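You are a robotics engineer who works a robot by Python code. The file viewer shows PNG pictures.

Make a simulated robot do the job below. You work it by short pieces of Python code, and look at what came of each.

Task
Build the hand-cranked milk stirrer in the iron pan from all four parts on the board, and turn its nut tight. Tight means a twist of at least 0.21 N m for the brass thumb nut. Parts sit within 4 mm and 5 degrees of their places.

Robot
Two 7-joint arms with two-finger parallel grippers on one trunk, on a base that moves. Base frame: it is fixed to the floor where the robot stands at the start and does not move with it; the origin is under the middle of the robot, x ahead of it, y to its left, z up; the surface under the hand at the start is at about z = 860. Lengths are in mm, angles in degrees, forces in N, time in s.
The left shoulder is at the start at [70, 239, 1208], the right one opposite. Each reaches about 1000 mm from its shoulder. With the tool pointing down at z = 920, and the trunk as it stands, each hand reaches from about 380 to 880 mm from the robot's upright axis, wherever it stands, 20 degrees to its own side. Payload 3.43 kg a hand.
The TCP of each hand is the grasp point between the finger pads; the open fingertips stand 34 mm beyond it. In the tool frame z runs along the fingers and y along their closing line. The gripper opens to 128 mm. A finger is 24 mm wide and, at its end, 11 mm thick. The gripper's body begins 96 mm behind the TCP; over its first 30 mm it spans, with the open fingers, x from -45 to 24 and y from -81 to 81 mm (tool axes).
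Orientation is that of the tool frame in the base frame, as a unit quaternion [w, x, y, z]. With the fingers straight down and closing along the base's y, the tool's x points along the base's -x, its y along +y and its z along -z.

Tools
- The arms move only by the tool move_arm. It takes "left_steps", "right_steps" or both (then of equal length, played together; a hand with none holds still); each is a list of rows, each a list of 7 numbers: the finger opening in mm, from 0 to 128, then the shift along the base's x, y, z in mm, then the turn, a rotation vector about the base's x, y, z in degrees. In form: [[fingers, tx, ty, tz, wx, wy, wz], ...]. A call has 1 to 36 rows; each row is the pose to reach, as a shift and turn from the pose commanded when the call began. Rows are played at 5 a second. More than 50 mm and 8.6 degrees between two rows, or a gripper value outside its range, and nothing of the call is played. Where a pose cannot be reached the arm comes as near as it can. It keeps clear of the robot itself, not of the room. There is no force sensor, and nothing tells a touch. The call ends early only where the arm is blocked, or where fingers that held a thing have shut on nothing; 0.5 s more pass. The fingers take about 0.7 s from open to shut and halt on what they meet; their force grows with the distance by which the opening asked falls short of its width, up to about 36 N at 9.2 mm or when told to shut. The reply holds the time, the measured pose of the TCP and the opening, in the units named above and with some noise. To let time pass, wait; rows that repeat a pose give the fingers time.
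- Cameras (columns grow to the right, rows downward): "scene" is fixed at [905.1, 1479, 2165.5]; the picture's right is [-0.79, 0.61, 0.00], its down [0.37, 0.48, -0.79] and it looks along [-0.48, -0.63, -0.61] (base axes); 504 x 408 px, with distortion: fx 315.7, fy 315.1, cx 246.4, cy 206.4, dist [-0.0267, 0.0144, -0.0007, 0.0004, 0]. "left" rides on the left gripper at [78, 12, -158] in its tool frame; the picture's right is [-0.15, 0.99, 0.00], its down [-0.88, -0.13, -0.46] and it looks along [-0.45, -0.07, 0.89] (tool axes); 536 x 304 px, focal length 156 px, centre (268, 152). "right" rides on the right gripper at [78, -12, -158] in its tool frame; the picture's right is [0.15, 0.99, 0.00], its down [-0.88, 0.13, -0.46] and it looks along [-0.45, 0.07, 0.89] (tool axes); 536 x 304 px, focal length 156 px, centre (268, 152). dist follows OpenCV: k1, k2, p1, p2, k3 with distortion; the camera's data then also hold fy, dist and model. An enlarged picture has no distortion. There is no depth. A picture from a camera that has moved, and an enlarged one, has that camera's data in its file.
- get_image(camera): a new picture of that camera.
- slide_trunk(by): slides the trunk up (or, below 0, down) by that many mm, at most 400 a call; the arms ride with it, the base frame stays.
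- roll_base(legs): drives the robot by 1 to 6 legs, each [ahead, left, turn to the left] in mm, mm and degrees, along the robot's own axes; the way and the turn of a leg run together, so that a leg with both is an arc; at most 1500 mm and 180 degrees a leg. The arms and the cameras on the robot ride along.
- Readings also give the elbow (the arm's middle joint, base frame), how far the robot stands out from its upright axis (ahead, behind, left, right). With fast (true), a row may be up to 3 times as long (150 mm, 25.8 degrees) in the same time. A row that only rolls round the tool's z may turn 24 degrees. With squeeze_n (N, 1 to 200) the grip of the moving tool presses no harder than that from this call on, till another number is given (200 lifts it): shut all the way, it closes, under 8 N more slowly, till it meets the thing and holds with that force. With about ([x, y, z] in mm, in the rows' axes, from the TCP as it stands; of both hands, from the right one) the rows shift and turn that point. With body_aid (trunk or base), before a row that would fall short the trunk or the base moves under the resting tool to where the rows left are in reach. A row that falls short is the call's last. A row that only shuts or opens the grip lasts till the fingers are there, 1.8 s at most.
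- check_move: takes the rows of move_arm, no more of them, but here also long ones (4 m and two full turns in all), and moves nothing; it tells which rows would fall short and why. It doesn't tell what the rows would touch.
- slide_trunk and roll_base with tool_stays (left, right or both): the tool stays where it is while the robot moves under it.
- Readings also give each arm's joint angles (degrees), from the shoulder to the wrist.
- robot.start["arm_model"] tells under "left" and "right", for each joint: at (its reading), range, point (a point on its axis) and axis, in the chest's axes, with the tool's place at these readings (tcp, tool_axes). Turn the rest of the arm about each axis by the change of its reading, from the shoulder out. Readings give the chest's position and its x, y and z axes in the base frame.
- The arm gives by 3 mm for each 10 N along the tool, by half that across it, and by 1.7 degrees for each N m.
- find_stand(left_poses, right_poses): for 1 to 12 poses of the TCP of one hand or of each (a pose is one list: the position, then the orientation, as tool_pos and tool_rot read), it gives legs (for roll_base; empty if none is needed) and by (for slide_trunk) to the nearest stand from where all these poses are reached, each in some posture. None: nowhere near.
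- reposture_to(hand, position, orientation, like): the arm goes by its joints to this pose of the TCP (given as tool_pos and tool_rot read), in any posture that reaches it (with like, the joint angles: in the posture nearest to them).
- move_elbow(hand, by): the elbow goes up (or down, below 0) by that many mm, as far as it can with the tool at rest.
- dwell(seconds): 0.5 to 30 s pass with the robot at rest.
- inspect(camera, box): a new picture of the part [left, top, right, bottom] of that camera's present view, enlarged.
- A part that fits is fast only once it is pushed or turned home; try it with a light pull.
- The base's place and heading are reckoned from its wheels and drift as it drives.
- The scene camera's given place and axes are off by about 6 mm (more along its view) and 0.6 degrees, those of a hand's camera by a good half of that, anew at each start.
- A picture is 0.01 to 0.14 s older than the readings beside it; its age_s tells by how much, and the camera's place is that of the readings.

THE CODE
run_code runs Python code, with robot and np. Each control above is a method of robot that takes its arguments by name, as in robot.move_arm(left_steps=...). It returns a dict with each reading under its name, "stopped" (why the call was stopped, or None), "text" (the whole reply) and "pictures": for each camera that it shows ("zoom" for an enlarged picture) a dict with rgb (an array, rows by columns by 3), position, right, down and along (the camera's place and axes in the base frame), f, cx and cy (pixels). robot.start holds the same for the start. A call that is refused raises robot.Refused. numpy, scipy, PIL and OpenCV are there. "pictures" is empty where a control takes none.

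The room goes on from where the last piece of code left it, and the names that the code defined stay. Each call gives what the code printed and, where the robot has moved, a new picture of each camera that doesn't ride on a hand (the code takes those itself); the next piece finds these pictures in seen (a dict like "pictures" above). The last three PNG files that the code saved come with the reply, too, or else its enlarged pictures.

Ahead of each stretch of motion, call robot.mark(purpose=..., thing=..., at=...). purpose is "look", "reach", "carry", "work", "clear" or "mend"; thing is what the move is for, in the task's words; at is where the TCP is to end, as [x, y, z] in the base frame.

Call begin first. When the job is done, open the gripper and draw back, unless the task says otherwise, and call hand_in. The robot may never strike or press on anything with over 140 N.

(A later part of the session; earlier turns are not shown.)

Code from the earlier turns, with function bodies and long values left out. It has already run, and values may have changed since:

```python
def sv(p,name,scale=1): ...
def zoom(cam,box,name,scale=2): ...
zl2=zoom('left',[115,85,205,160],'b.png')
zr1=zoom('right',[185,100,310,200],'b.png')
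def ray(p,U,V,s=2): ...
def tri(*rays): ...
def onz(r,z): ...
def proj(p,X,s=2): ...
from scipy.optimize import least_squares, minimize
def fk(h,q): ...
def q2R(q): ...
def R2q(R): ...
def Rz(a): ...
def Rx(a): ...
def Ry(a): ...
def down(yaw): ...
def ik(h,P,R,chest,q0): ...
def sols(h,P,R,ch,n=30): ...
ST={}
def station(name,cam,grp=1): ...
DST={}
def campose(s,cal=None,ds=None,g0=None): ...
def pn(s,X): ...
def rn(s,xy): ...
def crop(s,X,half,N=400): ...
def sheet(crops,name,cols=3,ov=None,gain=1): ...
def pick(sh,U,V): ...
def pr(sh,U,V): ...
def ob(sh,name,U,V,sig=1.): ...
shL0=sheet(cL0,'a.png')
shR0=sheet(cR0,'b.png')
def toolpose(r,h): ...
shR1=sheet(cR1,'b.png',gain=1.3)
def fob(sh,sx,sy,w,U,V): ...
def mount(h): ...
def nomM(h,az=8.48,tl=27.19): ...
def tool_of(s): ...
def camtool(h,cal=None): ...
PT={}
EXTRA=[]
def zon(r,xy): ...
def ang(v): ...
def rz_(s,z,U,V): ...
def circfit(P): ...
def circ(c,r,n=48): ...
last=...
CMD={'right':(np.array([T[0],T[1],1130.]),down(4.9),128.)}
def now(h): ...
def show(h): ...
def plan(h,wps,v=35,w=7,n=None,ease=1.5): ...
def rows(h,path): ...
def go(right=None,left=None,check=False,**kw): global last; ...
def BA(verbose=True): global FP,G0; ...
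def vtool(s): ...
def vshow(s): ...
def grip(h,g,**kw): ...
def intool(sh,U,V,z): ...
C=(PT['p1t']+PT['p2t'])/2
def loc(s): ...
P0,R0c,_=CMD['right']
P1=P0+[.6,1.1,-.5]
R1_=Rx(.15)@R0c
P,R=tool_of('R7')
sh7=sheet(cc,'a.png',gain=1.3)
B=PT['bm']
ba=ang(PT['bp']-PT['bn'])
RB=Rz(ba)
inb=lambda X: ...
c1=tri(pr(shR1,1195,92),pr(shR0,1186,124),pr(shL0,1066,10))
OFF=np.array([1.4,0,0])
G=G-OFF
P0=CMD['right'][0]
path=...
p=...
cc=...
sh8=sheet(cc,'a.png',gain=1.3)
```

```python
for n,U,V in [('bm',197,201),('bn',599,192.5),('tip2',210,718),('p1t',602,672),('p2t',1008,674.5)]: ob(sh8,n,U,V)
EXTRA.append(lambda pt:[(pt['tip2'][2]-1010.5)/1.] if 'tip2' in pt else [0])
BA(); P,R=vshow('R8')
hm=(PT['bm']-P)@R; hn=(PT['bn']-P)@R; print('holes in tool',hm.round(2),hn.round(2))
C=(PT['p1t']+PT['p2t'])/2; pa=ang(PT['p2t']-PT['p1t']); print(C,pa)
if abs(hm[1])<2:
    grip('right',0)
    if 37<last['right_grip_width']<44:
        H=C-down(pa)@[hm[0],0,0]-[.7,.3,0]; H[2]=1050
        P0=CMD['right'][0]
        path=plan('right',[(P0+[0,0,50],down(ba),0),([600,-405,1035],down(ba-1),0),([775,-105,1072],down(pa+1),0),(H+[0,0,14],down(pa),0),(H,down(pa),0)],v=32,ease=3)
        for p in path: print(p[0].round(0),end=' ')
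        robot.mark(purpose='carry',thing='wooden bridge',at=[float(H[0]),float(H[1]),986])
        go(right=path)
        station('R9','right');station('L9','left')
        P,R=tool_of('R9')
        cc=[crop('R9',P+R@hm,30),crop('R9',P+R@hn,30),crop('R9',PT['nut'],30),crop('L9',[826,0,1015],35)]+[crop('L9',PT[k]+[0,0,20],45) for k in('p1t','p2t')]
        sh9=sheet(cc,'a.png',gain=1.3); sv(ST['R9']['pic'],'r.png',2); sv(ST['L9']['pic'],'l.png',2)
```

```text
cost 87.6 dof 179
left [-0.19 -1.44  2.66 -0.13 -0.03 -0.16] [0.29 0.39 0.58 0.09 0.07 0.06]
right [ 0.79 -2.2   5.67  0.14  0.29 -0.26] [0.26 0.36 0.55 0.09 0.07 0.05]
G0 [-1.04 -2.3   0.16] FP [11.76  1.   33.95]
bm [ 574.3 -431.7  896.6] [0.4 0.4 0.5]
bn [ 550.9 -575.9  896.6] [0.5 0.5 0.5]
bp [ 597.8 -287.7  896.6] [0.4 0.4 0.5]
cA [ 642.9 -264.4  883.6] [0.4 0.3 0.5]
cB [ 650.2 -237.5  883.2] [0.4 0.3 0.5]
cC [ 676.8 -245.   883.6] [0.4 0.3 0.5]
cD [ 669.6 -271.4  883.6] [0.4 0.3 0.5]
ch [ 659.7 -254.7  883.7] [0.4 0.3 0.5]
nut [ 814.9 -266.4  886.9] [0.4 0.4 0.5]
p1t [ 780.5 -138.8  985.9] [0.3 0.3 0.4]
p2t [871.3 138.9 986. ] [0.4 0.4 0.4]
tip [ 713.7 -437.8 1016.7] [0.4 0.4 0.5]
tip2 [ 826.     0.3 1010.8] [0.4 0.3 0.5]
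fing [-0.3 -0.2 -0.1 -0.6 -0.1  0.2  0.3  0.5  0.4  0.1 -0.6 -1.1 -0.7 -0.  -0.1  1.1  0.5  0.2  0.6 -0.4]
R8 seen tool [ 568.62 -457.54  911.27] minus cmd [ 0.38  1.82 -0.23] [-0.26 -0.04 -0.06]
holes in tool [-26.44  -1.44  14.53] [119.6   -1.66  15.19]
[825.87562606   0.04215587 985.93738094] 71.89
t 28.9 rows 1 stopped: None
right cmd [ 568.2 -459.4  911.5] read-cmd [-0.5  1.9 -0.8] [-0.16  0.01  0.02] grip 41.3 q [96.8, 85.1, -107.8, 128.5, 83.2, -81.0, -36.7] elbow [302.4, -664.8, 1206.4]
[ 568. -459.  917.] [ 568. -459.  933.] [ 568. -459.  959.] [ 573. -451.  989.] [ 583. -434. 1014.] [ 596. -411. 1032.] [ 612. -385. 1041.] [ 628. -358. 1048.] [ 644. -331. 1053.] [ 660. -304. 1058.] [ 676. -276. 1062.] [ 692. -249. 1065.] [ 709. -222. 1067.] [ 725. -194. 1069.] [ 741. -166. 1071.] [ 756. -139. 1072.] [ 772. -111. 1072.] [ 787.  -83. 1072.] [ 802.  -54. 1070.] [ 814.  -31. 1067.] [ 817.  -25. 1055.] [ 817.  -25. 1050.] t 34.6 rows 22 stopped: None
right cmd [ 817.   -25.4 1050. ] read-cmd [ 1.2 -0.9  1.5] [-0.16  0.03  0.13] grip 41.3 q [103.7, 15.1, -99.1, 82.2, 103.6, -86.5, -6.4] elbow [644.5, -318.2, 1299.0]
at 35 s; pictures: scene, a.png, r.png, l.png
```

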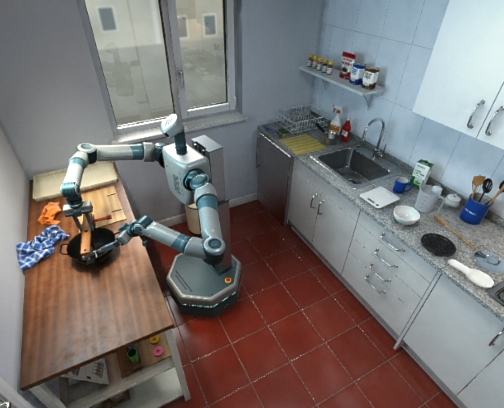

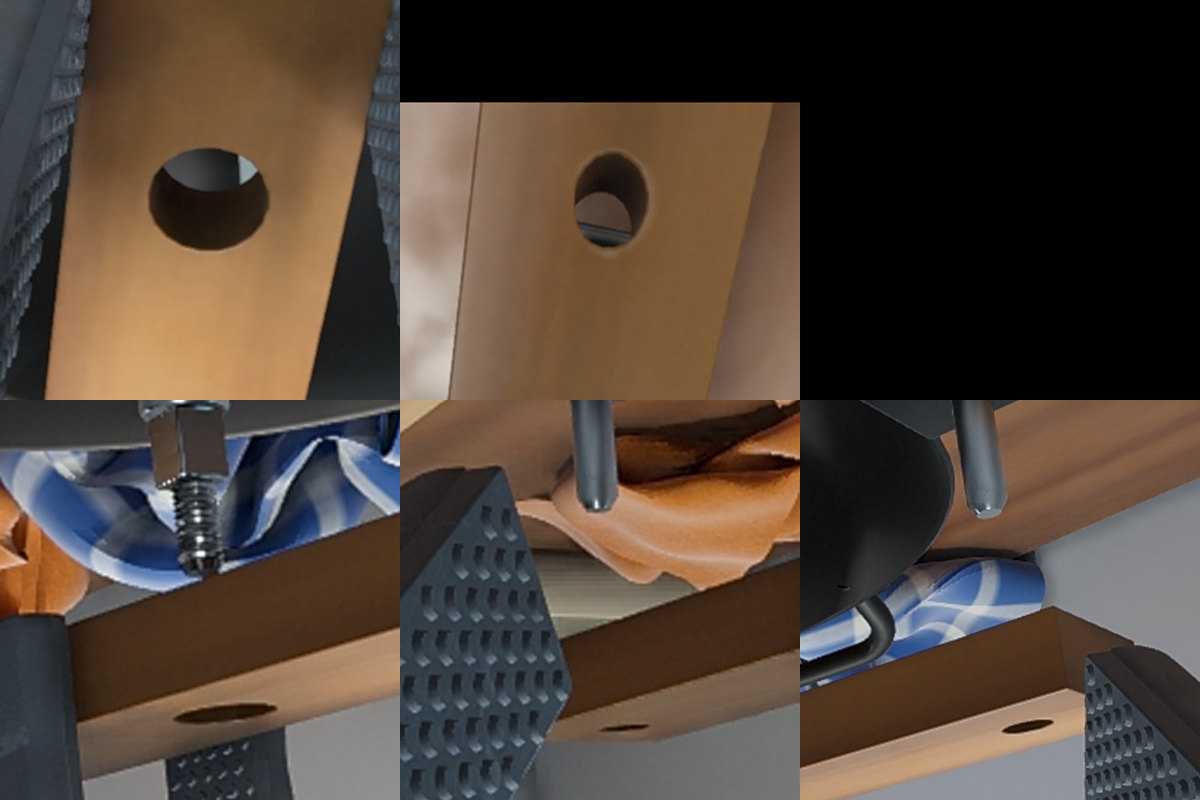

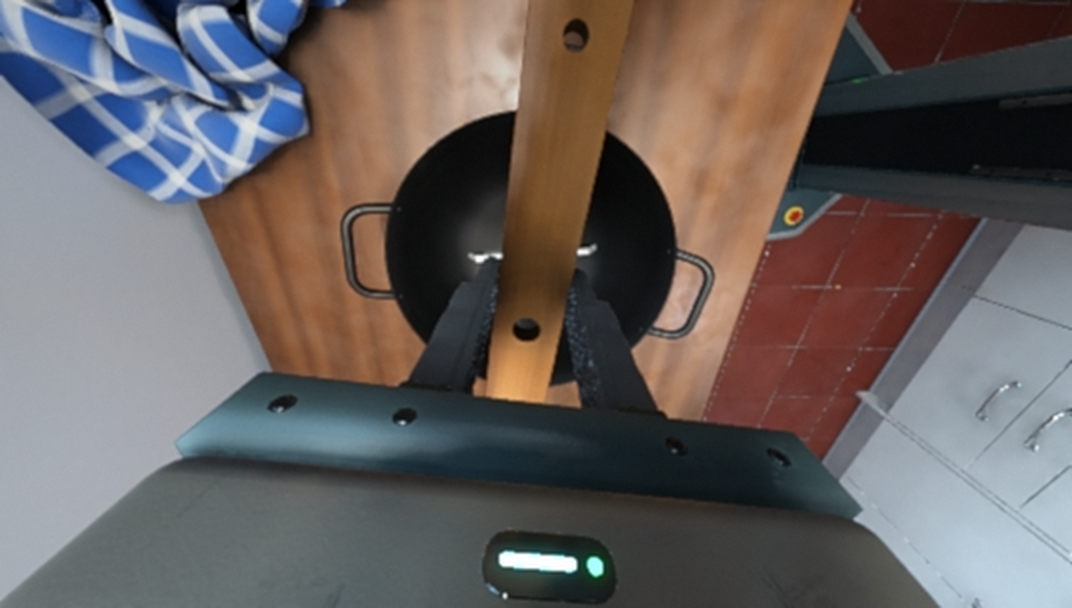

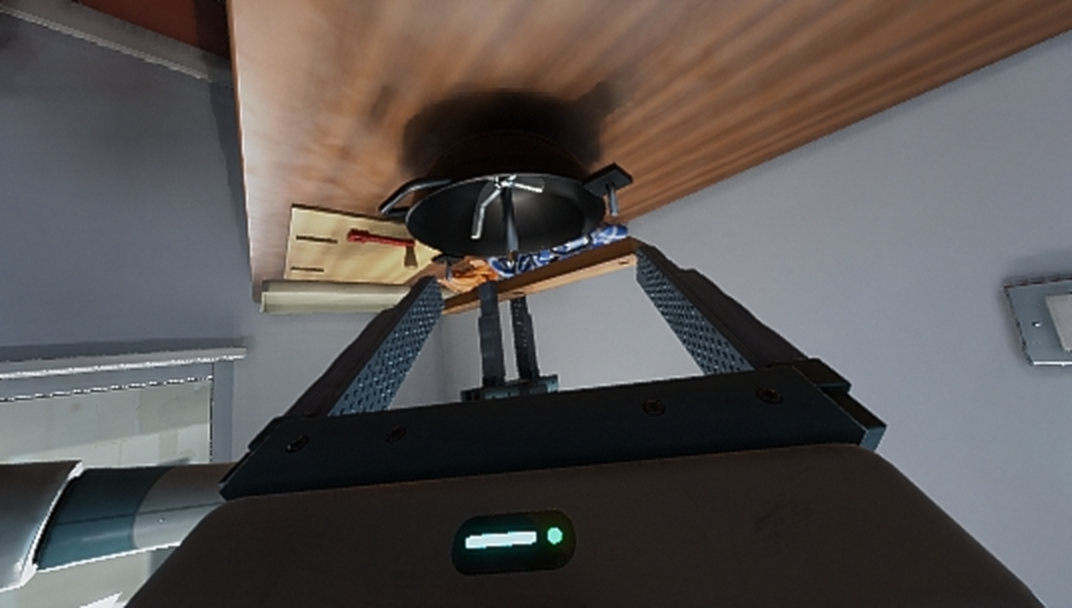

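```python
for n,U,V in [('tip2',202,574),('p1t',597,510.5),('p2t',987,514)]: ob(sh9,n,U,V)
loc('L9')
HL=np.linalg.norm(PT['bp']-PT['bn'])/2
def bridgefit(obs,sr):
    def pts(x):
        d=Rz(x[3])@Ry(-x[4])@[HL,0,0]; return {k:x[:3]+k*d for k in(-1,0,1)}
    def f(x):
        p=pts(x); r=[]
        for k,(s,xy) in obs:
            o,R=campose(s,ds={**DST,sr:x[5:]}); d=(p[k]-o)@R; r+=list((d[:2]/d[2]-xy)/.0005)
        return np.r_[r,x[5:8]/.8,x[8:]/.1]
    s=least_squares(f,np.r_[C[:2],1030,pa,0,np.zeros(6)]); p=pts(s.x); DST[sr]=s.x[5:]
    print('pose',s.x[:5].round(2),'sd',np.sqrt(np.diag(np.linalg.inv(s.jac.T@s.jac)))[:5].round(2),'res',s.fun.round(1))
    for k,n in((-1,'p1t'),(0,'tip2'),(1,'p2t')): print(n,(p[k]-PT[n]).round(2))
    return s.x[:5]
bx=bridgefit([(0,pick(sh9,209,199.5)),(-1,pick(sh9,611,199.5)),(0,pick(sh9,225,713)),(-1,pick(sh9,624,728)),(1,pick(sh9,1027.5,726))],'R9'); vshow('R9');
```

```text
L9 res [-0.6 -0.4 -0.3  0.4  0.6  0.2]
L9 seen tool [ 731.38  199.97 1081.65] minus cmd [-0.18  1.41  0.65] [0.01 0.01 0.33]
pose [ 827.61    0.32 1035.86   72.04    0.02] sd [0.34 0.46 0.16 0.09 0.06] res [-0.1  0.   0.   0.   0.1  0.  -0.  -0.  -0.1 -0.  -0.2  0.4  0.  -0.2 -0.1  0.1]
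p1t [ 2.13  0.19 49.91]
tip2 [ 1.62  0.07 25.08]
p2t [ 1.35  0.36 49.94]
R9 seen tool [ 819.45  -24.46 1050.46] minus cmd [2.49 0.92 0.46] [-0.2   0.    0.18]
at 35 s; pictures: none, as the robot has not moved
```

```python
P0,R0c,_=CMD['right']; R1_=Rz(-.15)@R0c
go(right=plan('right',[(P0+[-1.7,-.25,-6],R1_,0),(P0+[-1.7,-.25,-29],R1_,0)],n=6))
station('R10','right');station('L10','left')
P,R=tool_of('R10')
cc=[crop('R10',P+R@hm,25),crop('R10',P+R@hn,25),crop('L10',PT['ch'],30),crop('L10',[826,0,1000],30)]+[crop('L10',PT[k]+[0,0,0],40) for k in('p1t','p2t')]
sh10=sheet(cc,'a.png',gain=1.4)
```

```text
t 36.3 rows 6 stopped: None
right cmd [ 815.3  -25.6 1021. ] read-cmd [ 1.2 -0.3 -0.5] [-0.16  0.03  0.28] grip 41.3 q [102.0, 15.4, -100.8, 83.5, 102.1, -83.9, -5.5] elbow [648.4, -320.5, 1289.4]
at 36 s; pictures: scene, a.png
```

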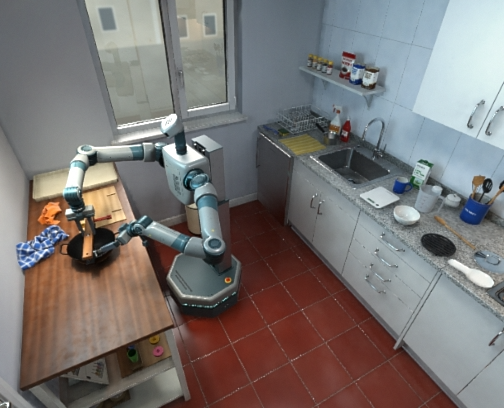

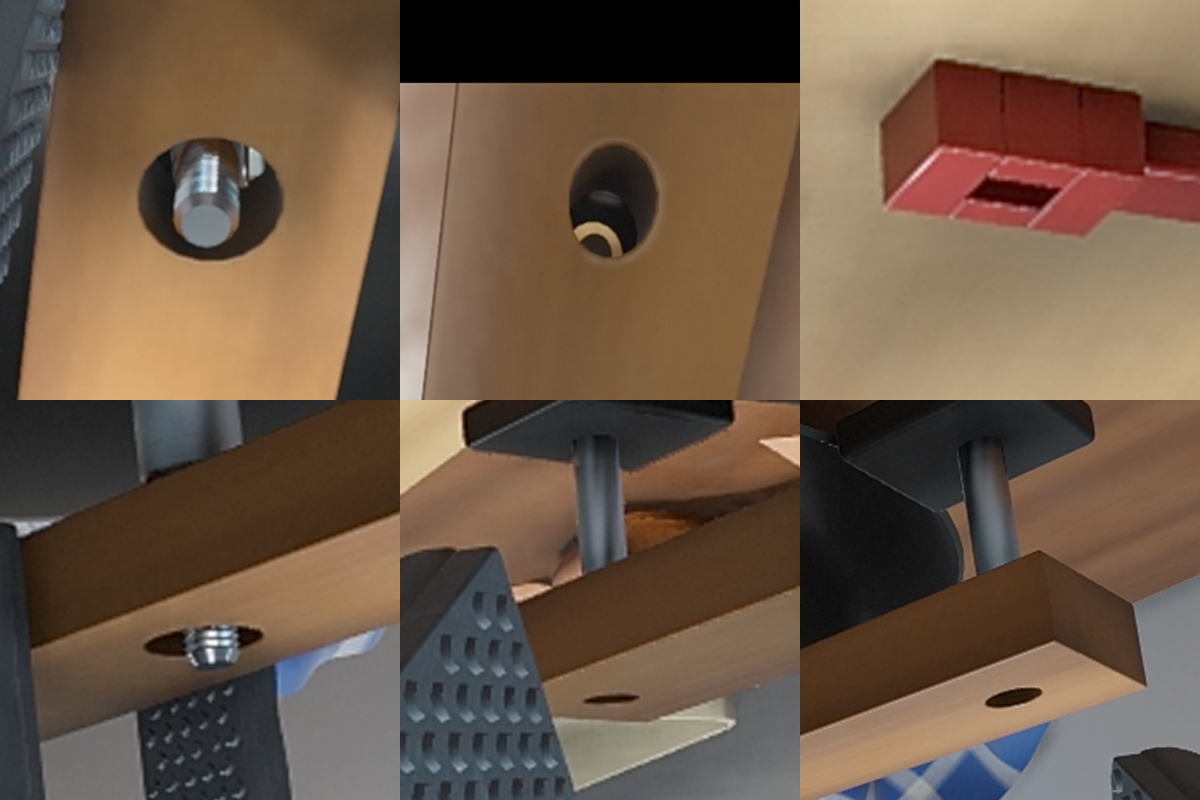

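```python
PT['p1b']=onz(pr(sh8,588,460),954); PT['p2b']=onz(pr(sh8,977,462),954)
for n,U,V in [('tip2',213,666),('p1b',597,436),('p2b',980,438),('ch',1014,192),('tip2',205,226)]: ob(sh10,n,U,V)
loc('L10');loc('R10')
def bridgefit(obs,sr):
    def pts(x):
        d=Rz(x[3])@Ry(-x[4])@[HL,0,0]; return {k:x[:3]+k*d for k in(-1,0,1)}
    def f(x):
        p={**PT,**pts(x)}; r=[]
        for k,(s,xy) in obs:
            o,R=campose(s,ds={**DST,sr:x[5:]}); d=(p[k]-o)@R; r+=list((d[:2]/d[2]-xy)/.0005)
        return np.r_[r,x[5:8]/.8,x[8:]/.1]
    s=least_squares(f,np.r_[C[:2],1030,pa,0,np.zeros(6)]); p=pts(s.x); DST[sr]=s.x[5:]
    print('pose',s.x[:5].round(2),'sd',np.sqrt(np.diag(np.linalg.inv(s.jac.T@s.jac)))[:5].round(2),'res',s.fun.round(1))
    for k,n in((-1,'p1t'),(0,'tip2'),(1,'p2t')): print(n,(p[k]-PT[n]).round(2))
    return s.x[:5]
bx=bridgefit([(0,pick(sh10,211,199.5)),(-1,pick(sh10,614.5,200)),('tip2',pick(sh10,205,226)),(0,pick(sh10,204,640.5)),(-1,pick(sh10,611.5,698.5)),(1,pick(sh10,1013.5,697.5))],'R10')
```

```text
L10 res [ 0.7 -1.  -0.7  0.2  0.2  0.5 -0.6  0.5]
L10 seen tool [ 731.31  199.78 1081.76] minus cmd [-0.25  1.22  0.76] [-0.05  0.07  0.27]
R10 res [-0.1  0.1]
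R10 seen tool [ 816.77  -26.43 1022.52] minus cmd [ 1.52 -0.8   1.52] [-0.3  -0.01  0.23]
pose [ 825.24   -0.92 1006.8    71.9    -0.02] sd [0.1  0.13 0.11 0.07 0.06] res [-0.5  0.3 -0.1  0.1  0.6 -0.4 -0.3 -0.1 -0.9  0.1 -0.6  0.  -0.8  0.6  1.6 -0.4 -0.2 -0.3]
p1t [-0.59 -0.93 20.95]
tip2 [-0.75 -1.17 -3.99]
p2t [-0.68 -0.99 20.76]
at 36 s; pictures: none, as the robot has not moved
```

```python
P0,R0c,_=CMD['right']
go(right=[(P0+[.65,1.0,dz],R0c,0) for dz in(-.5,-2,-5,-9,-13,-15)])
station('R11','right');station('L11','left')
P,R=tool_of('R11')
cc=[crop('R11',P+R@hm,25),crop('R11',P+R@hn,25),crop('L11',PT['ch'],30),crop('L11',[826,0,1000],30)]+[crop('L11',PT[k]+[0,0,0],40) for k in('p1t','p2t')]
sh11=sheet(cc,'a.png',gain=1.4)
```

```text
t 37.8 rows 6 stopped: None
right cmd [ 815.9  -24.6 1006. ] read-cmd [-0.8 -0.1  0.7] [-0.25 -0.04  0.19] grip 41.3 q [100.8, 15.3, -101.2, 83.9, 101.0, -83.0, -4.9] elbow [647.7, -320.2, 1281.6]
at 38 s; pictures: scene, a.png
```

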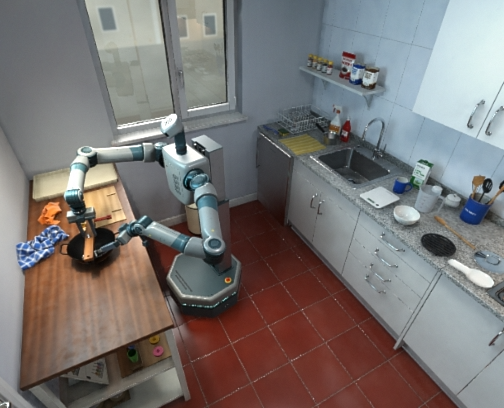

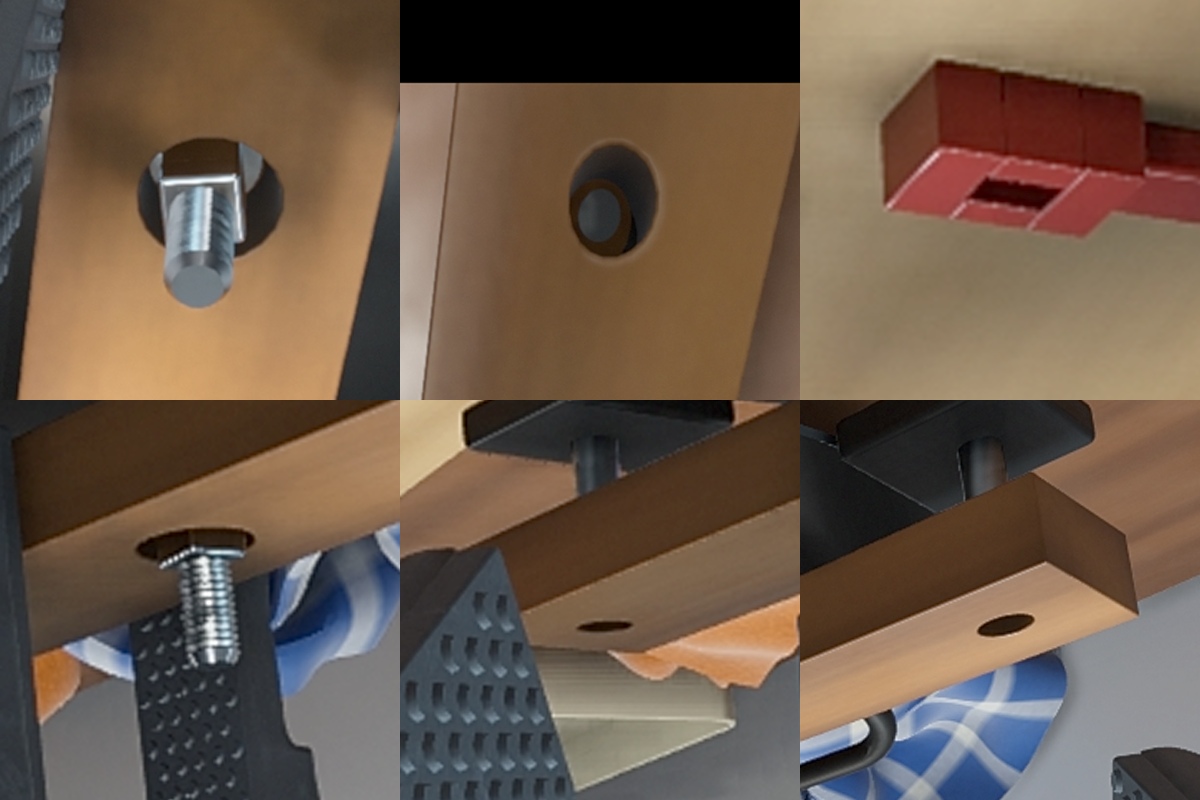

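```python
P0,R0c,_=CMD['right']
go(right=[(P0+[.1,.2,dz],R0c,0) for dz in(-3,-9,-15,-19,-21.5,-23)])
station('R12','right');station('L12','left')
P,R=tool_of('R12')
cc=[crop('R12',P+R@hm+[0,0,15],25),crop('R12',P+R@hn,25),crop('L12',PT['ch'],30),crop('L12',[826,0,990],30)]+[crop('L12',PT[k]+[0,0,-18],40) for k in('p1t','p2t')]
sh12=sheet(cc,'a.png',gain=1.4)
```

```text
t 39.5 rows 6 stopped: None
right cmd [816.  -24.4 983. ] read-cmd [-1.2  0.1  2.5] [-0.16  0.03  0.19] grip 41.3 q [99.0, 15.2, -101.6, 83.8, 99.5, -81.8, -4.8] elbow [651.2, -319.2, 1268.4]
at 39 s; pictures: scene, a.png
```

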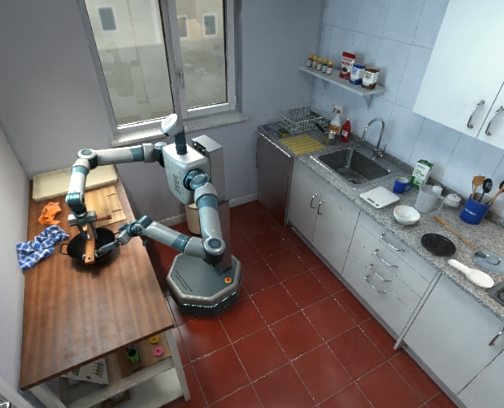

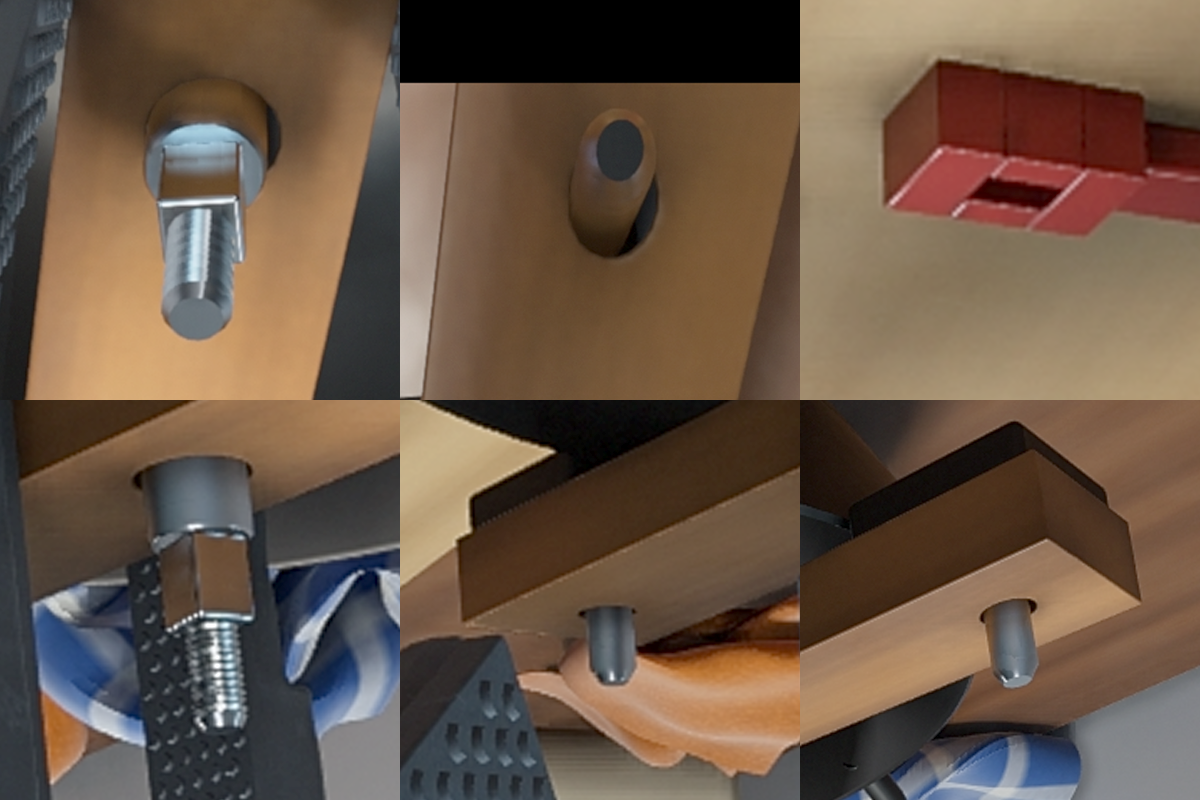

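```python
for n,U,V in [('p1t',613.5,682),('p2t',1017,683),('ch',1020,192),('p1t',619.5,150)]: ob(sh12,n,U,V)
loc('L12')
bx=bridgefit([(-1,pick(sh12,614.5,200)),('p1t',pick(sh12,619.5,150)),('tip2',pick(sh12,196,318)),(0,pick(sh12,193,475)),(-1,pick(sh12,608,612.5)),(1,pick(sh12,1008,612))],'R12')
print('tip',tri(pr(sh12,196,318),pr(sh12,220.5,727)))
a,b,c=[onz(pr(sh12,*u),994.6) for u in((159,201),(238,196),(244,260))]
print(a,b,c,ang(b-a),ang(c-b))
cb=crop('R12',[826,0,885],80,800); shb2=sheet([cb],'a.png',cols=1,gain=1.3)
# crank
print('crank hub dir',ang(PT['cC']+PT['cD']-PT['cA']-PT['cB']),ang(PT['cB']+PT['cC']-PT['cA']-PT['cD'])-90)
print('knob centre',tri(rz_('L0',zl2,358,381),rz_('R0',zr1,740,524),rz_('R3',ST['R3']['pic'],710,345),rz_('R5',ST['R5']['pic'],77,109)))
print('arm edge',ang(onz(rz_('L0',zl2,414,326),880)-onz(rz_('L0',zl2,369,143),880)))
```

```text
L12 res [ 1.   0.2  0.2 -0.1 -1.4  0.2]
L12 seen tool [ 730.77  200.32 1082.03] minus cmd [-0.79  1.76  1.03] [-0.07  0.08  0.28]
pose [825.26   0.99 971.61  71.74  -0.1 ] sd [0.16 0.13 0.16 0.08 0.06] res [-0.3  0.1  0.3 -0.1 -0.   0.1  0.1  0.4 -1.2  0.1  0.  -0.2  0.4  0.6 -0.3 -0.2 -0.   0.1]
p1t [ -0.96   1.11 -14.03]
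tip2 [ -0.73   0.74 -39.17]
p2t [ -0.28   0.8  -14.62]
tip (array([ 825.8,    0.3, 1010.6]), [0.2, 0.2])
[830.1  -4.9 994.6] [820.7  -4.1 994.6] [821.5   5.2 994.6] 175.14 85.08
crank hub dir -15.22 -15.239999999999995
knob centre (array([ 747.7, -279.5,  923. ]), [0.1, 0.6, 0.3, 0.6])
arm edge -15.28
at 39 s; pictures: a.png
```

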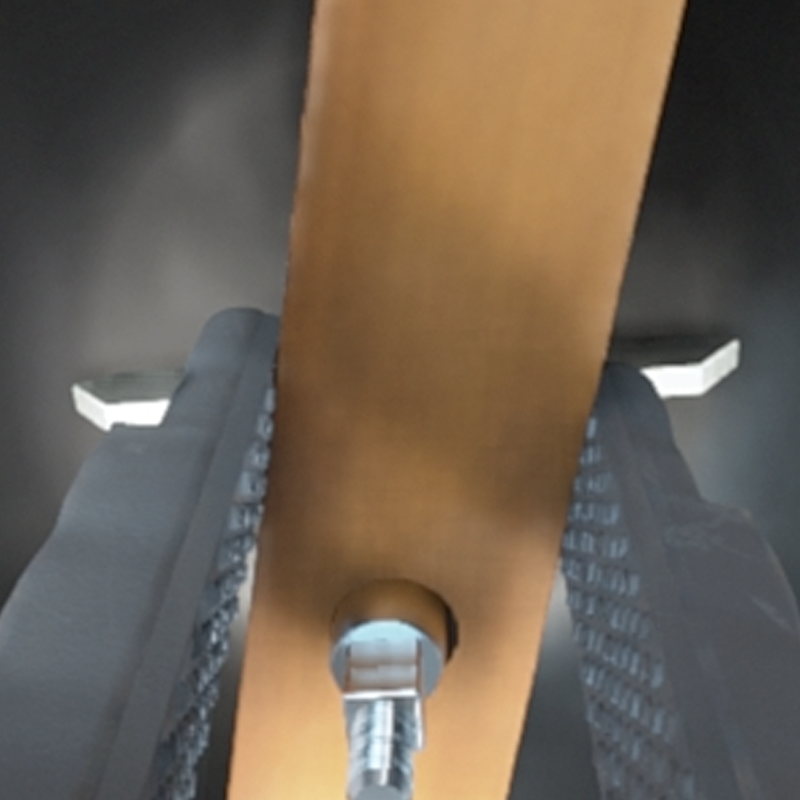

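```python
a,b=onz(pr(shb2,108,402),882),onz(pr(shb2,701,366),882); print('blade',ang(b-a))
P0,R0c,_=CMD['right']
robot.mark(purpose='clear',thing='wooden bridge',at=[float(P0[0]),float(P0[1]),1052])
grip('right',58)
ca=-15.24
G=PT['ch']-[.8,.3,0]; G[2]=907.3
path=plan('right',[(P0+[0,0,62],R0c,58),([790,-65,1066],down(60),56),([680,-228,1015],down(-8),52),(G+[0,0,55],down(ca),50),(G,down(ca),50)],v=38,w=7.5,ease=2)
for p in path: print(p[0].round(0),end=' ')
robot.mark(purpose='reach',thing='crank',at=[float(a) for a in G])
go(right=path)
station('R13','right');station('L13','left')
cc=[crop('R13',PT['ch'],35),crop('R13',PT['nut'],30),crop('L13',PT['ch'],40),crop('L13',[826,0,990],30)]+[crop('L13',PT[k]+[0,0,-18],40) for k in('p1t','p2t')]
sh13=sheet(cc,'a.png',gain=1.3); sv(ST['R13']['pic'],'r.png',2)
```

```text
blade 174.34
t 40.2 rows 1 stopped: None
right cmd [816.  -24.4 983. ] read-cmd [ 0.6  0.  -0.8] [-0.16  0.03  0.19] grip 58.3 q [98.7, 15.1, -101.7, 83.8, 99.3, -81.7, -4.7] elbow [652.4, -321.7, 1265.7]
[816. -24. 992.] [ 816.  -24. 1020.] [ 812.  -30. 1054.] [ 796.  -56. 1065.] [ 782.  -78. 1066.] [ 769.  -97. 1065.] [ 758. -114. 1063.] [ 747. -130. 1059.] [ 737. -146. 1055.] [ 727. -161. 1050.] [ 716. -177. 1044.] [ 705. -194. 1036.] [ 692. -212. 1025.] [ 675. -234. 1009.] [ 662. -251.  980.] [ 659. -255.  944.] [ 659. -255.  917.] [ 659. -255.  907.] t 45.0 rows 18 stopped: None
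right cmd [ 658.9 -255.   907.3] read-cmd [2.1 0.3 1.7] [-0.11  0.02  0.07] grip 49.4 q [102.1, 50.2, -116.3, 123.7, 86.9, -71.6, 87.5] elbow [526.1, -550.0, 1254.2]
at 45 s; pictures: scene, a.png, r.png
```

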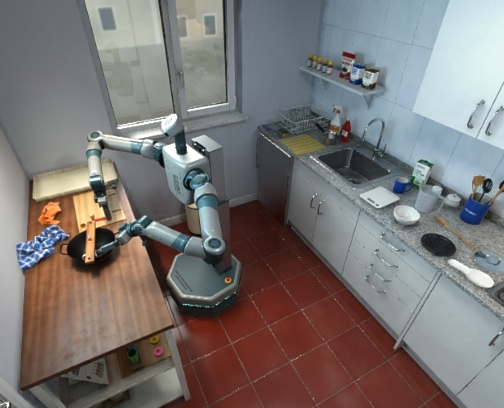

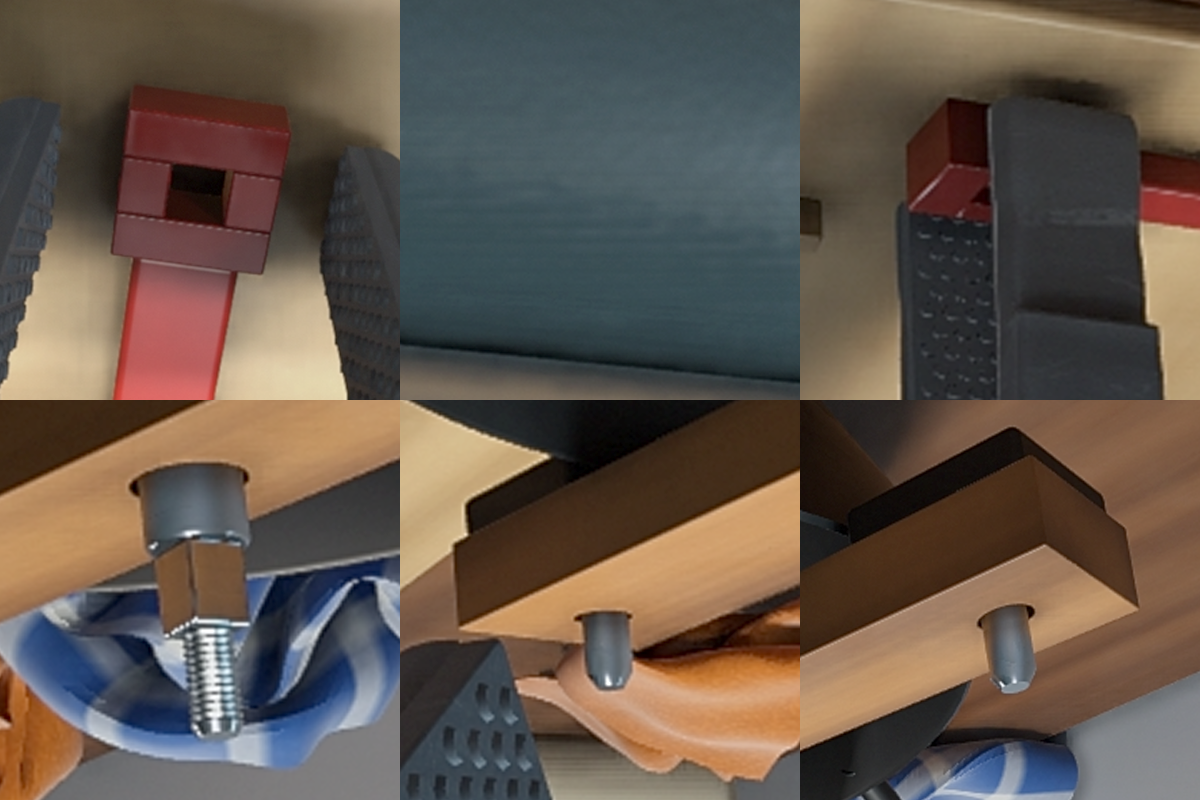

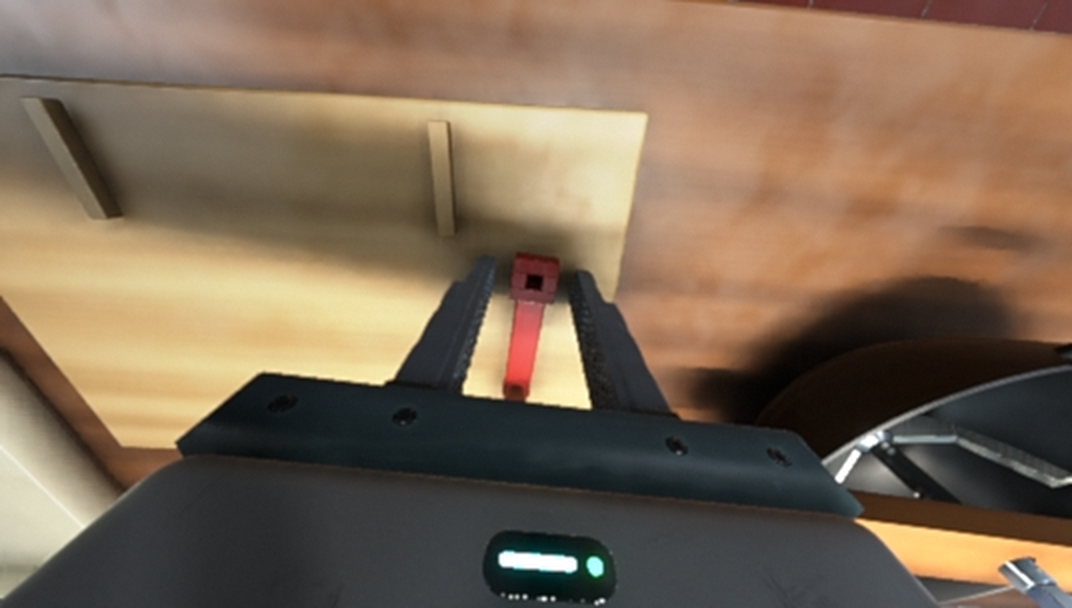

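```python
for n,U,V in [('ch',198.5,196),('cA',129,110),('cB',291,135),('cC',263,275),('cD',111,253),('p1t',610,686),('p2t',1015,688)]: ob(sh13,n,U,V)
P,R=loc('R13'); hc=(PT['ch']-P)@R; print('hub in tool',hc.round(2))
if abs(hc[1])<1.5 and hc[2]<26:
    grip('right',0)
    if 24<last['right_grip_width']<30:
        station('R14a','right'); c0=crop('R14a',PT['ch'],22)
        T2=np.array([825.8,.3,1010.7]); sa=84.7
        H=T2-down(sa)@[hc[0],0,0]-[1.6,.2,0]; H[2]=1053
        P0=CMD['right'][0]
        path=plan('right',[(P0+[0,0,50],down(ca),0),([695,-205,1050],down(8),0),([795,-45,1078],down(72),0),(H+[0,0,14],down(sa),0),(H,down(sa),0)],v=32,w=7,ease=2.5)
        for p in path: print(p[0].round(0),end=' ')
        robot.mark(purpose='carry',thing='crank',at=[float(H[0]),float(H[1]),1019])
        go(right=path)
        station('R14','right');station('L14','left')
        P,R=tool_of('R14')
        cc=[c0,crop('R14',P+R@hc,22),crop('R14',PT['p1t'],25),crop('L14',[826,0,1008],35)]+[crop('L14',PT[k]+[0,0,-5],25) for k in('p1t','p2t')]+[crop('R14',PT['p2t'],25),crop('L14',[830,50,1035],70),crop('R14',[826,0,885],80)]
        sh14=sheet(cc,'a.png',gain=1.4); sv(ST['R14']['pic'],'r.png',2)
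```

```text
R13 res [-0.8 -1.1  1.   0.1  0.3 -2.5 -2.1  1.3  1.6  2.4]
R13 seen tool [ 661.02 -255.4   910.25] minus cmd [ 2.15 -0.4   2.95] [-0.11  0.05  0.02]
hub in tool [ 1.48  0.38 26.58]
at 45 s; pictures: none, as the robot has not moved
```

```python
P0,R0c,_=CMD['right']; P0=P0+[0,.3,-3.3]
go(right=[(P0,R0c,40),(P0,R0c,36),(P0,R0c,0),(P0,R0c,0)])
if 24<last['right_grip_width']<30:
    hc=hc-[0,0,3.3]
    station('R14a','right'); c0=crop('R14a',PT['ch'],22)
    T2=np.array([825.8,.3,1010.7]); sa=84.7
    H=T2-down(sa)@[hc[0],0,0]-[1.6,.2,0]; H[2]=1053
    path=plan('right',[(P0+[0,0,50],down(ca),0),([695,-205,1050],down(8),0),([795,-45,1078],down(72),0),(H+[0,0,14],down(sa),0),(H,down(sa),0)],v=32,w=7,ease=2.5)
    for p in path: print(p[0].round(0),end=' ')
    robot.mark(purpose='carry',thing='crank',at=[float(H[0]),float(H[1]),1019])
    go(right=path)
    station('R14','right');station('L14','left')
    P,R=tool_of('R14')
    cc=[c0,crop('R14',P+R@hc,22),crop('R14',PT['p1t'],25),crop('L14',[826,0,1008],35)]+[crop('L14',PT[k]+[0,0,-5],25) for k in('p1t','p2t')]+[crop('R14',PT['p2t'],25),crop('L14',[830,50,1035],70),crop('R14',[826,0,885],80)]
    sh14=sheet(cc,'a.png',gain=1.4); sv(ST['R14']['pic'],'r.png',2)
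```

```text
t 46.3 rows 4 stopped: None
right cmd [ 658.9 -254.7  904. ] read-cmd [ 1.  -0.1  0.9] [-0.13 -0.1  -0.16] grip 27.2 q [102.5, 49.8, -117.6, 123.6, 86.5, -70.7, 87.9] elbow [526.9, -548.1, 1256.3]
[ 659. -255.  910.] [ 659. -255.  929.] [ 659. -254.  960.] [ 665. -247.  990.] [ 674. -234. 1016.] [ 684. -220. 1037.] [ 695. -205. 1050.] [ 705. -190. 1056.] [ 715. -174. 1061.] [ 725. -159. 1065.] [ 735. -143. 1069.] [ 745. -127. 1072.] [ 755. -110. 1074.] [ 766.  -92. 1076.] [ 777.  -73. 1077.] [ 790.  -53. 1078.] [ 804.  -31. 1077.] [ 820.   -6. 1072.] [ 824.    2. 1059.] [ 824.    2. 1053.] t 50.8 rows 20 stopped: None
right cmd [ 824.3    1.6 1053. ] read-cmd [0.1 0.5 1.6] [-0.32  0.01  0.03] grip 27.2 q [103.6, 11.4, -98.9, 78.0, 104.0, -87.0, -19.3] elbow [648.9, -291.0, 1306.4]
at 51 s; pictures: scene, a.png, r.png
```

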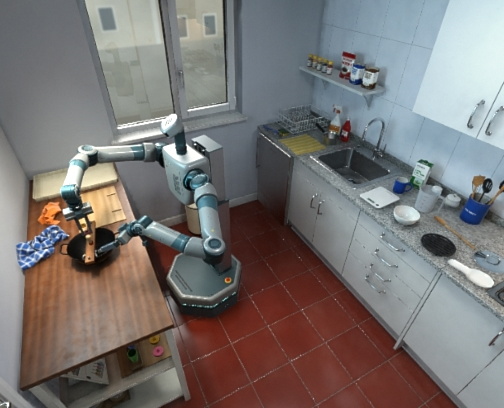

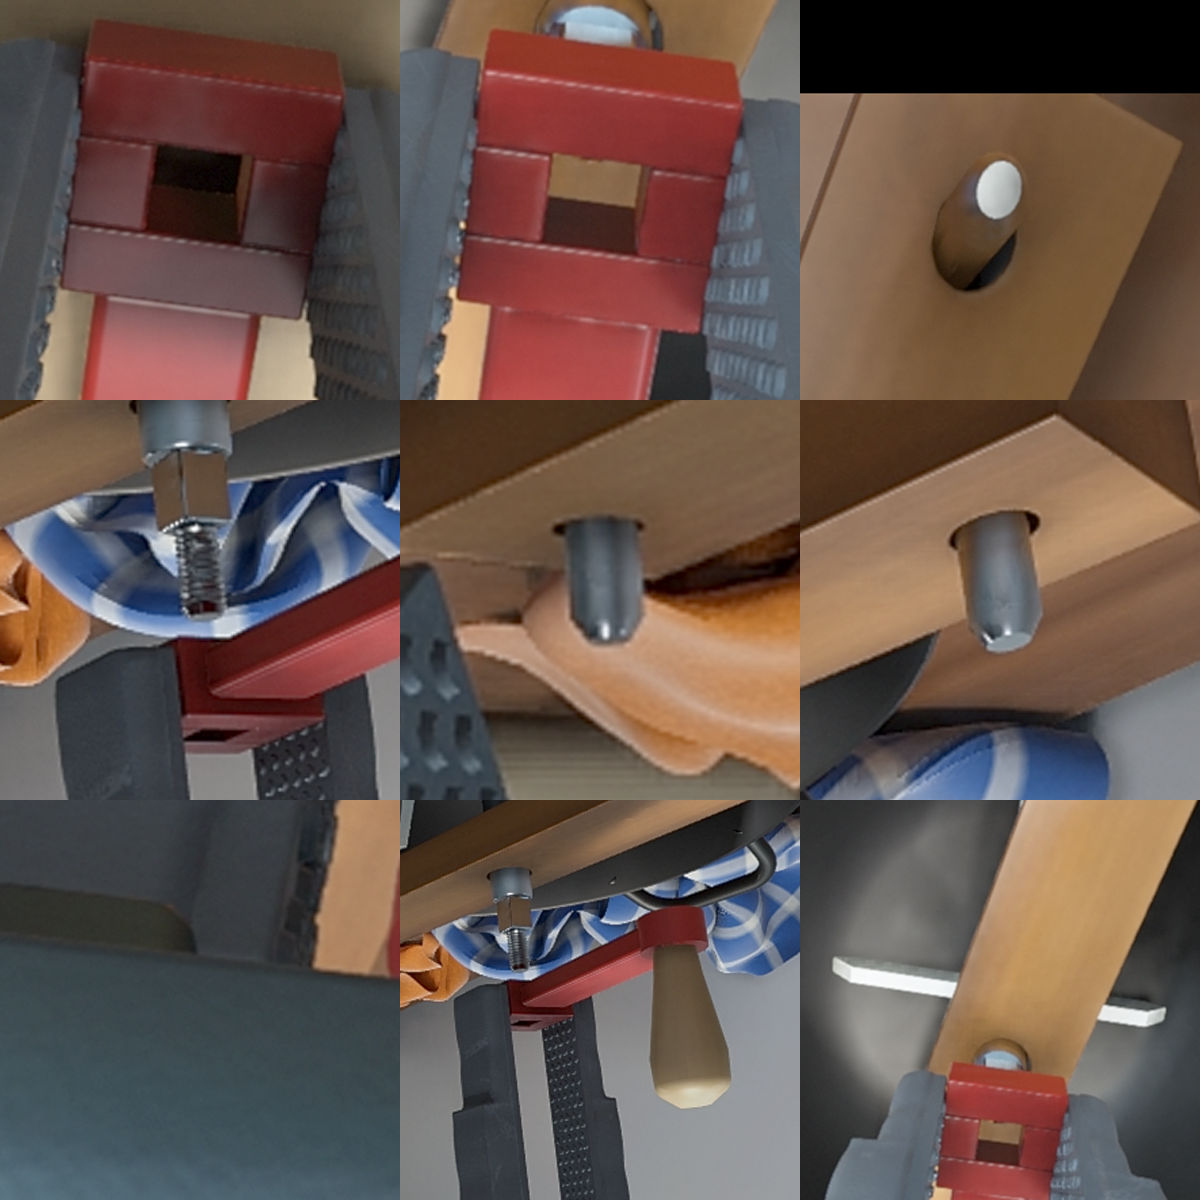

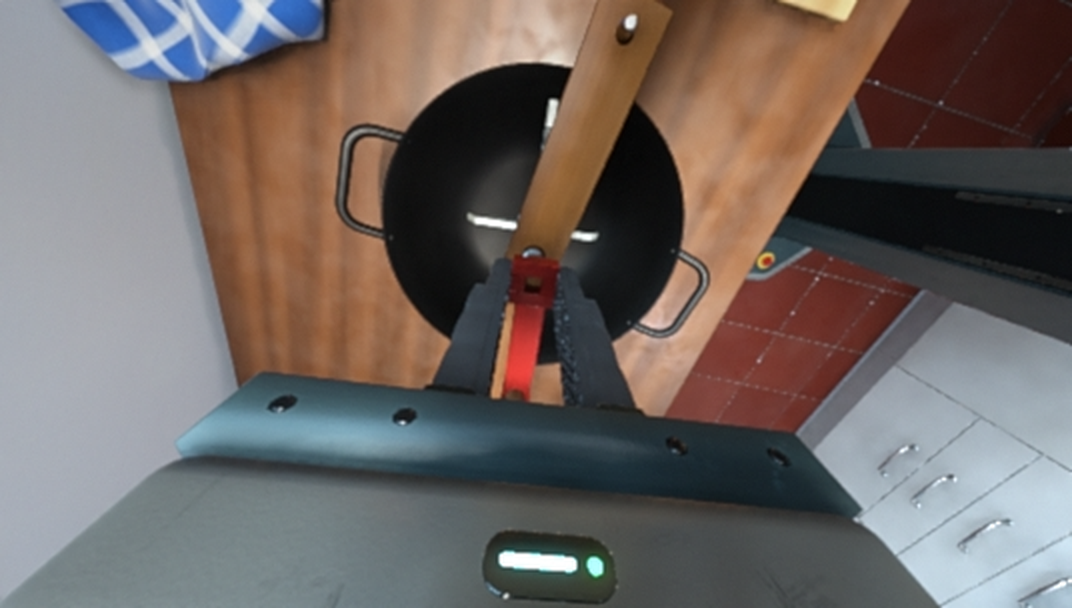

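```python
PT['tip2']=T2
PT['sqb']=T2+Rz(sa)@[-4.65,0,-28.6]
for n,U,V in [('p1t',606,640),('p2t',1009,643),('tip2',206,615),('p1t',999.5,189),('sqb',600,26)]: ob(sh14,n,U,V)
loc('L14');P,R=loc('R14')
for nm,pts in(('before',[(86,58),(343,92),(302,320),(62,287)]),('after',[(484,70),(741,105),(699,333),(457,299)])):
    X=np.array([intool(sh14,*u,23.3) for u in pts]); print(nm,X.mean(0).round(2),np.linalg.norm(X-np.roll(X,1,0),axis=1).round(2),ang(X[2]+X[3]-X[0]-X[1]))
print('hole',tri(pr(sh14,595,205),pr(sh14,216,735)))
print('blade',ang(onz(pr(sh14,1147,1021),882)-onz(pr(sh14,852,974),882)))
print('knob',zon(pr(sh14,691,1078),T2+Rz(sa)@[91.5,0,0]),'top',zon(pr(sh14,693,1108),T2+Rz(sa)@[91.5,0,0]),'boss top',zon(pr(sh14,674,946),T2+Rz(sa)@[91.5,0,0]))
```

```text
L14 res [ 0.7  0.1  0.3 -0.7 -1.1  0.7]
L14 seen tool [ 731.5   199.06 1081.94] minus cmd [-0.06  0.49  0.94] [0.01 0.06 0.25]
R14 res [ 0.1  0.  -0.2  0.3]
R14 seen tool [ 825.7     1.63 1053.91] minus cmd [1.37 0.06 0.91] [-0.3   0.18 -0.1 ]
before [ 0.96 -0.05 23.3 ] [27.58 27.8  28.01 27.75] 178.81
after [ 0.73 -0.03 23.3 ] [27.49 27.68 27.9  27.84] 179.26
hole (array([ 825.6,    0.1, 1031.9]), [0.0, 0.0])
blade 174.29
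knob (np.float64(1069.7), 0.8) top (np.float64(1079.1), 1.4) boss top (np.float64(1026.9), 0.7)
at 51 s; pictures: none, as the robot has not moved
```

```python
P0,R0c,_=CMD['right']; R1_=Rx(.3)@Ry(-.15)@R0c
go(right=plan('right',[(P0+[.15,.1,-21],R1_,0)],n=5))
def crankview(n):
    station('R%d'%n,'right');station('L%d'%n,'left'); r,l='R%d'%n,'L%d'%n
    P,R=tool_of(r)
    return sheet([crop(r,P+R@hc,18),crop(r,PT['p1t'],25),crop(l,[830,50,1015],70),crop(l,[826,0,995],30)]+[crop(l,PT[k]+[0,0,-5],25) for k in('p1t','p2t')],'a.png',gain=1.4)
sh15=crankview(15)
```

```text
t 52.6 rows 5 stopped: None
right cmd [ 824.5    1.7 1032. ] read-cmd [1.  0.  0.8] [0.1  0.05 0.03] grip 27.2 q [101.7, 11.7, -99.1, 78.8, 102.5, -85.3, -19.0] elbow [652.0, -295.6, 1289.1]
at 53 s; pictures: scene, a.png
```

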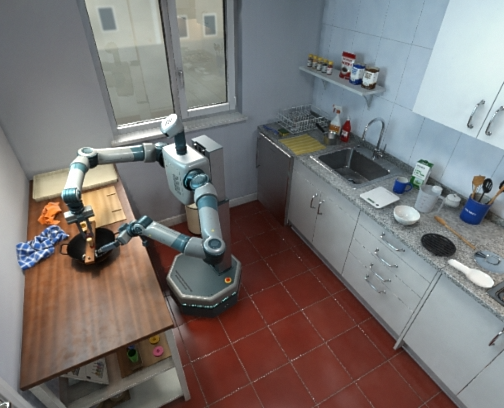

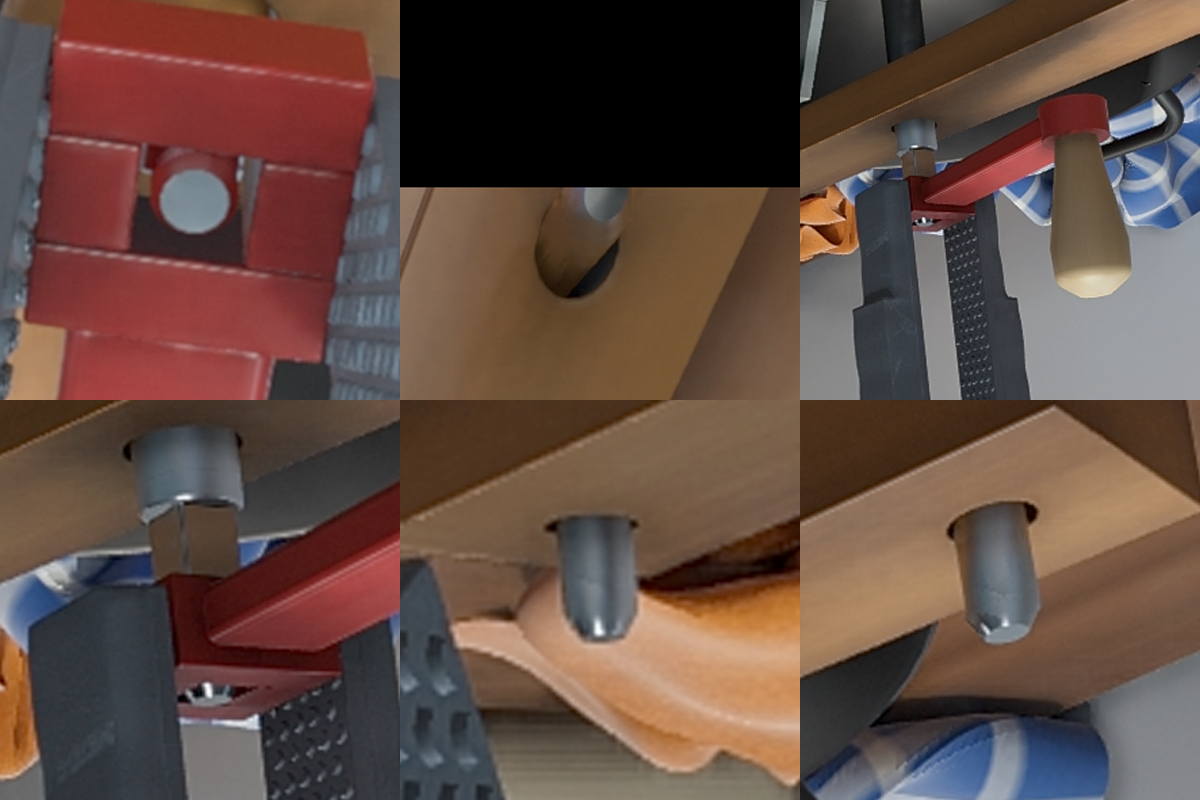

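```python
for n,U,V in [('p1t',599,637),('p2t',1006,633),('tip2',211,703),('tip2',194,201)]: ob(sh15,n,U,V)
loc('L15');loc('R15')
shx=sheet([crop('R15',T2,9,600),crop('L15',T2,14,600)],'a.png',cols=2,gain=1.6)
```

```text
L15 res [ 0.6  0.6  0.1  1.  -0.6 -1.6]
L15 seen tool [ 731.67  199.69 1081.59] minus cmd [0.11 1.12 0.59] [-0.03  0.07  0.28]
R15 res [-0.1  0.1]
R15 seen tool [ 825.76    2.26 1032.18] minus cmd [1.28 0.59 0.18] [ 0.01  0.23 -0.04]
at 53 s; pictures: a.png
```

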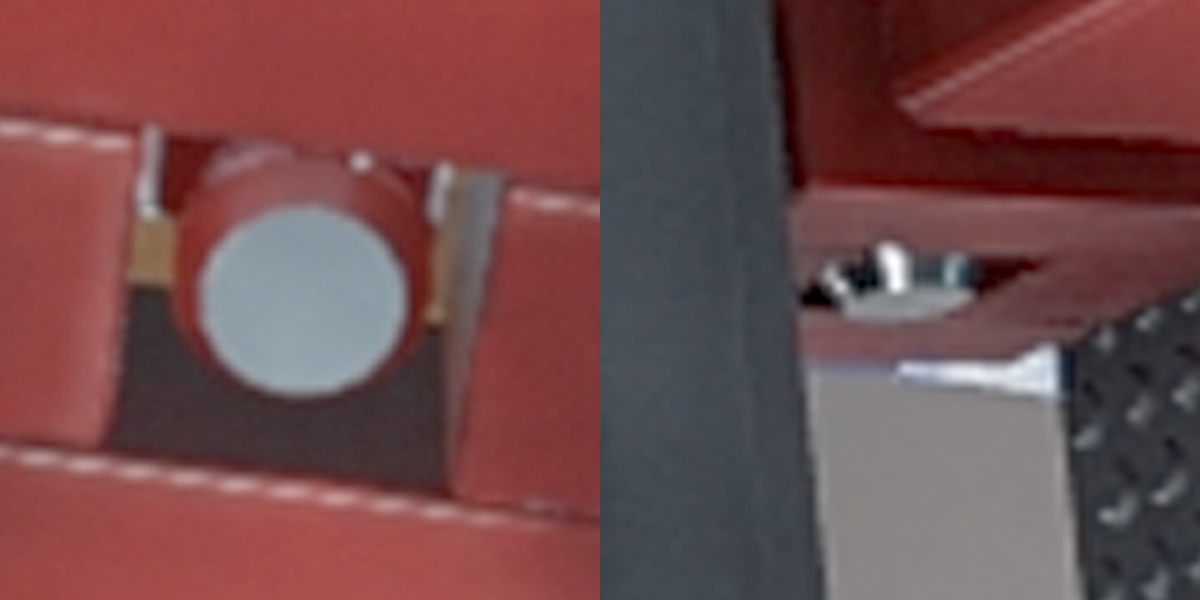

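```python
P0,R0c,_=CMD['right']
go(right=[(P0+[0,-.45,dz],R0c,0) for dz in(-.5,-2,-4.5,-7)])
sh16=crankview(16)
```

```text
t 53.8 rows 4 stopped: None
right cmd [ 824.5    1.2 1025. ] read-cmd [ 1.  -0.2  0.9] [0.1  0.05 0.03] grip 27.2 q [101.2, 11.9, -99.3, 79.2, 102.0, -84.8, -18.7] elbow [654.2, -293.7, 1286.0]
at 54 s; pictures: scene, a.png
```

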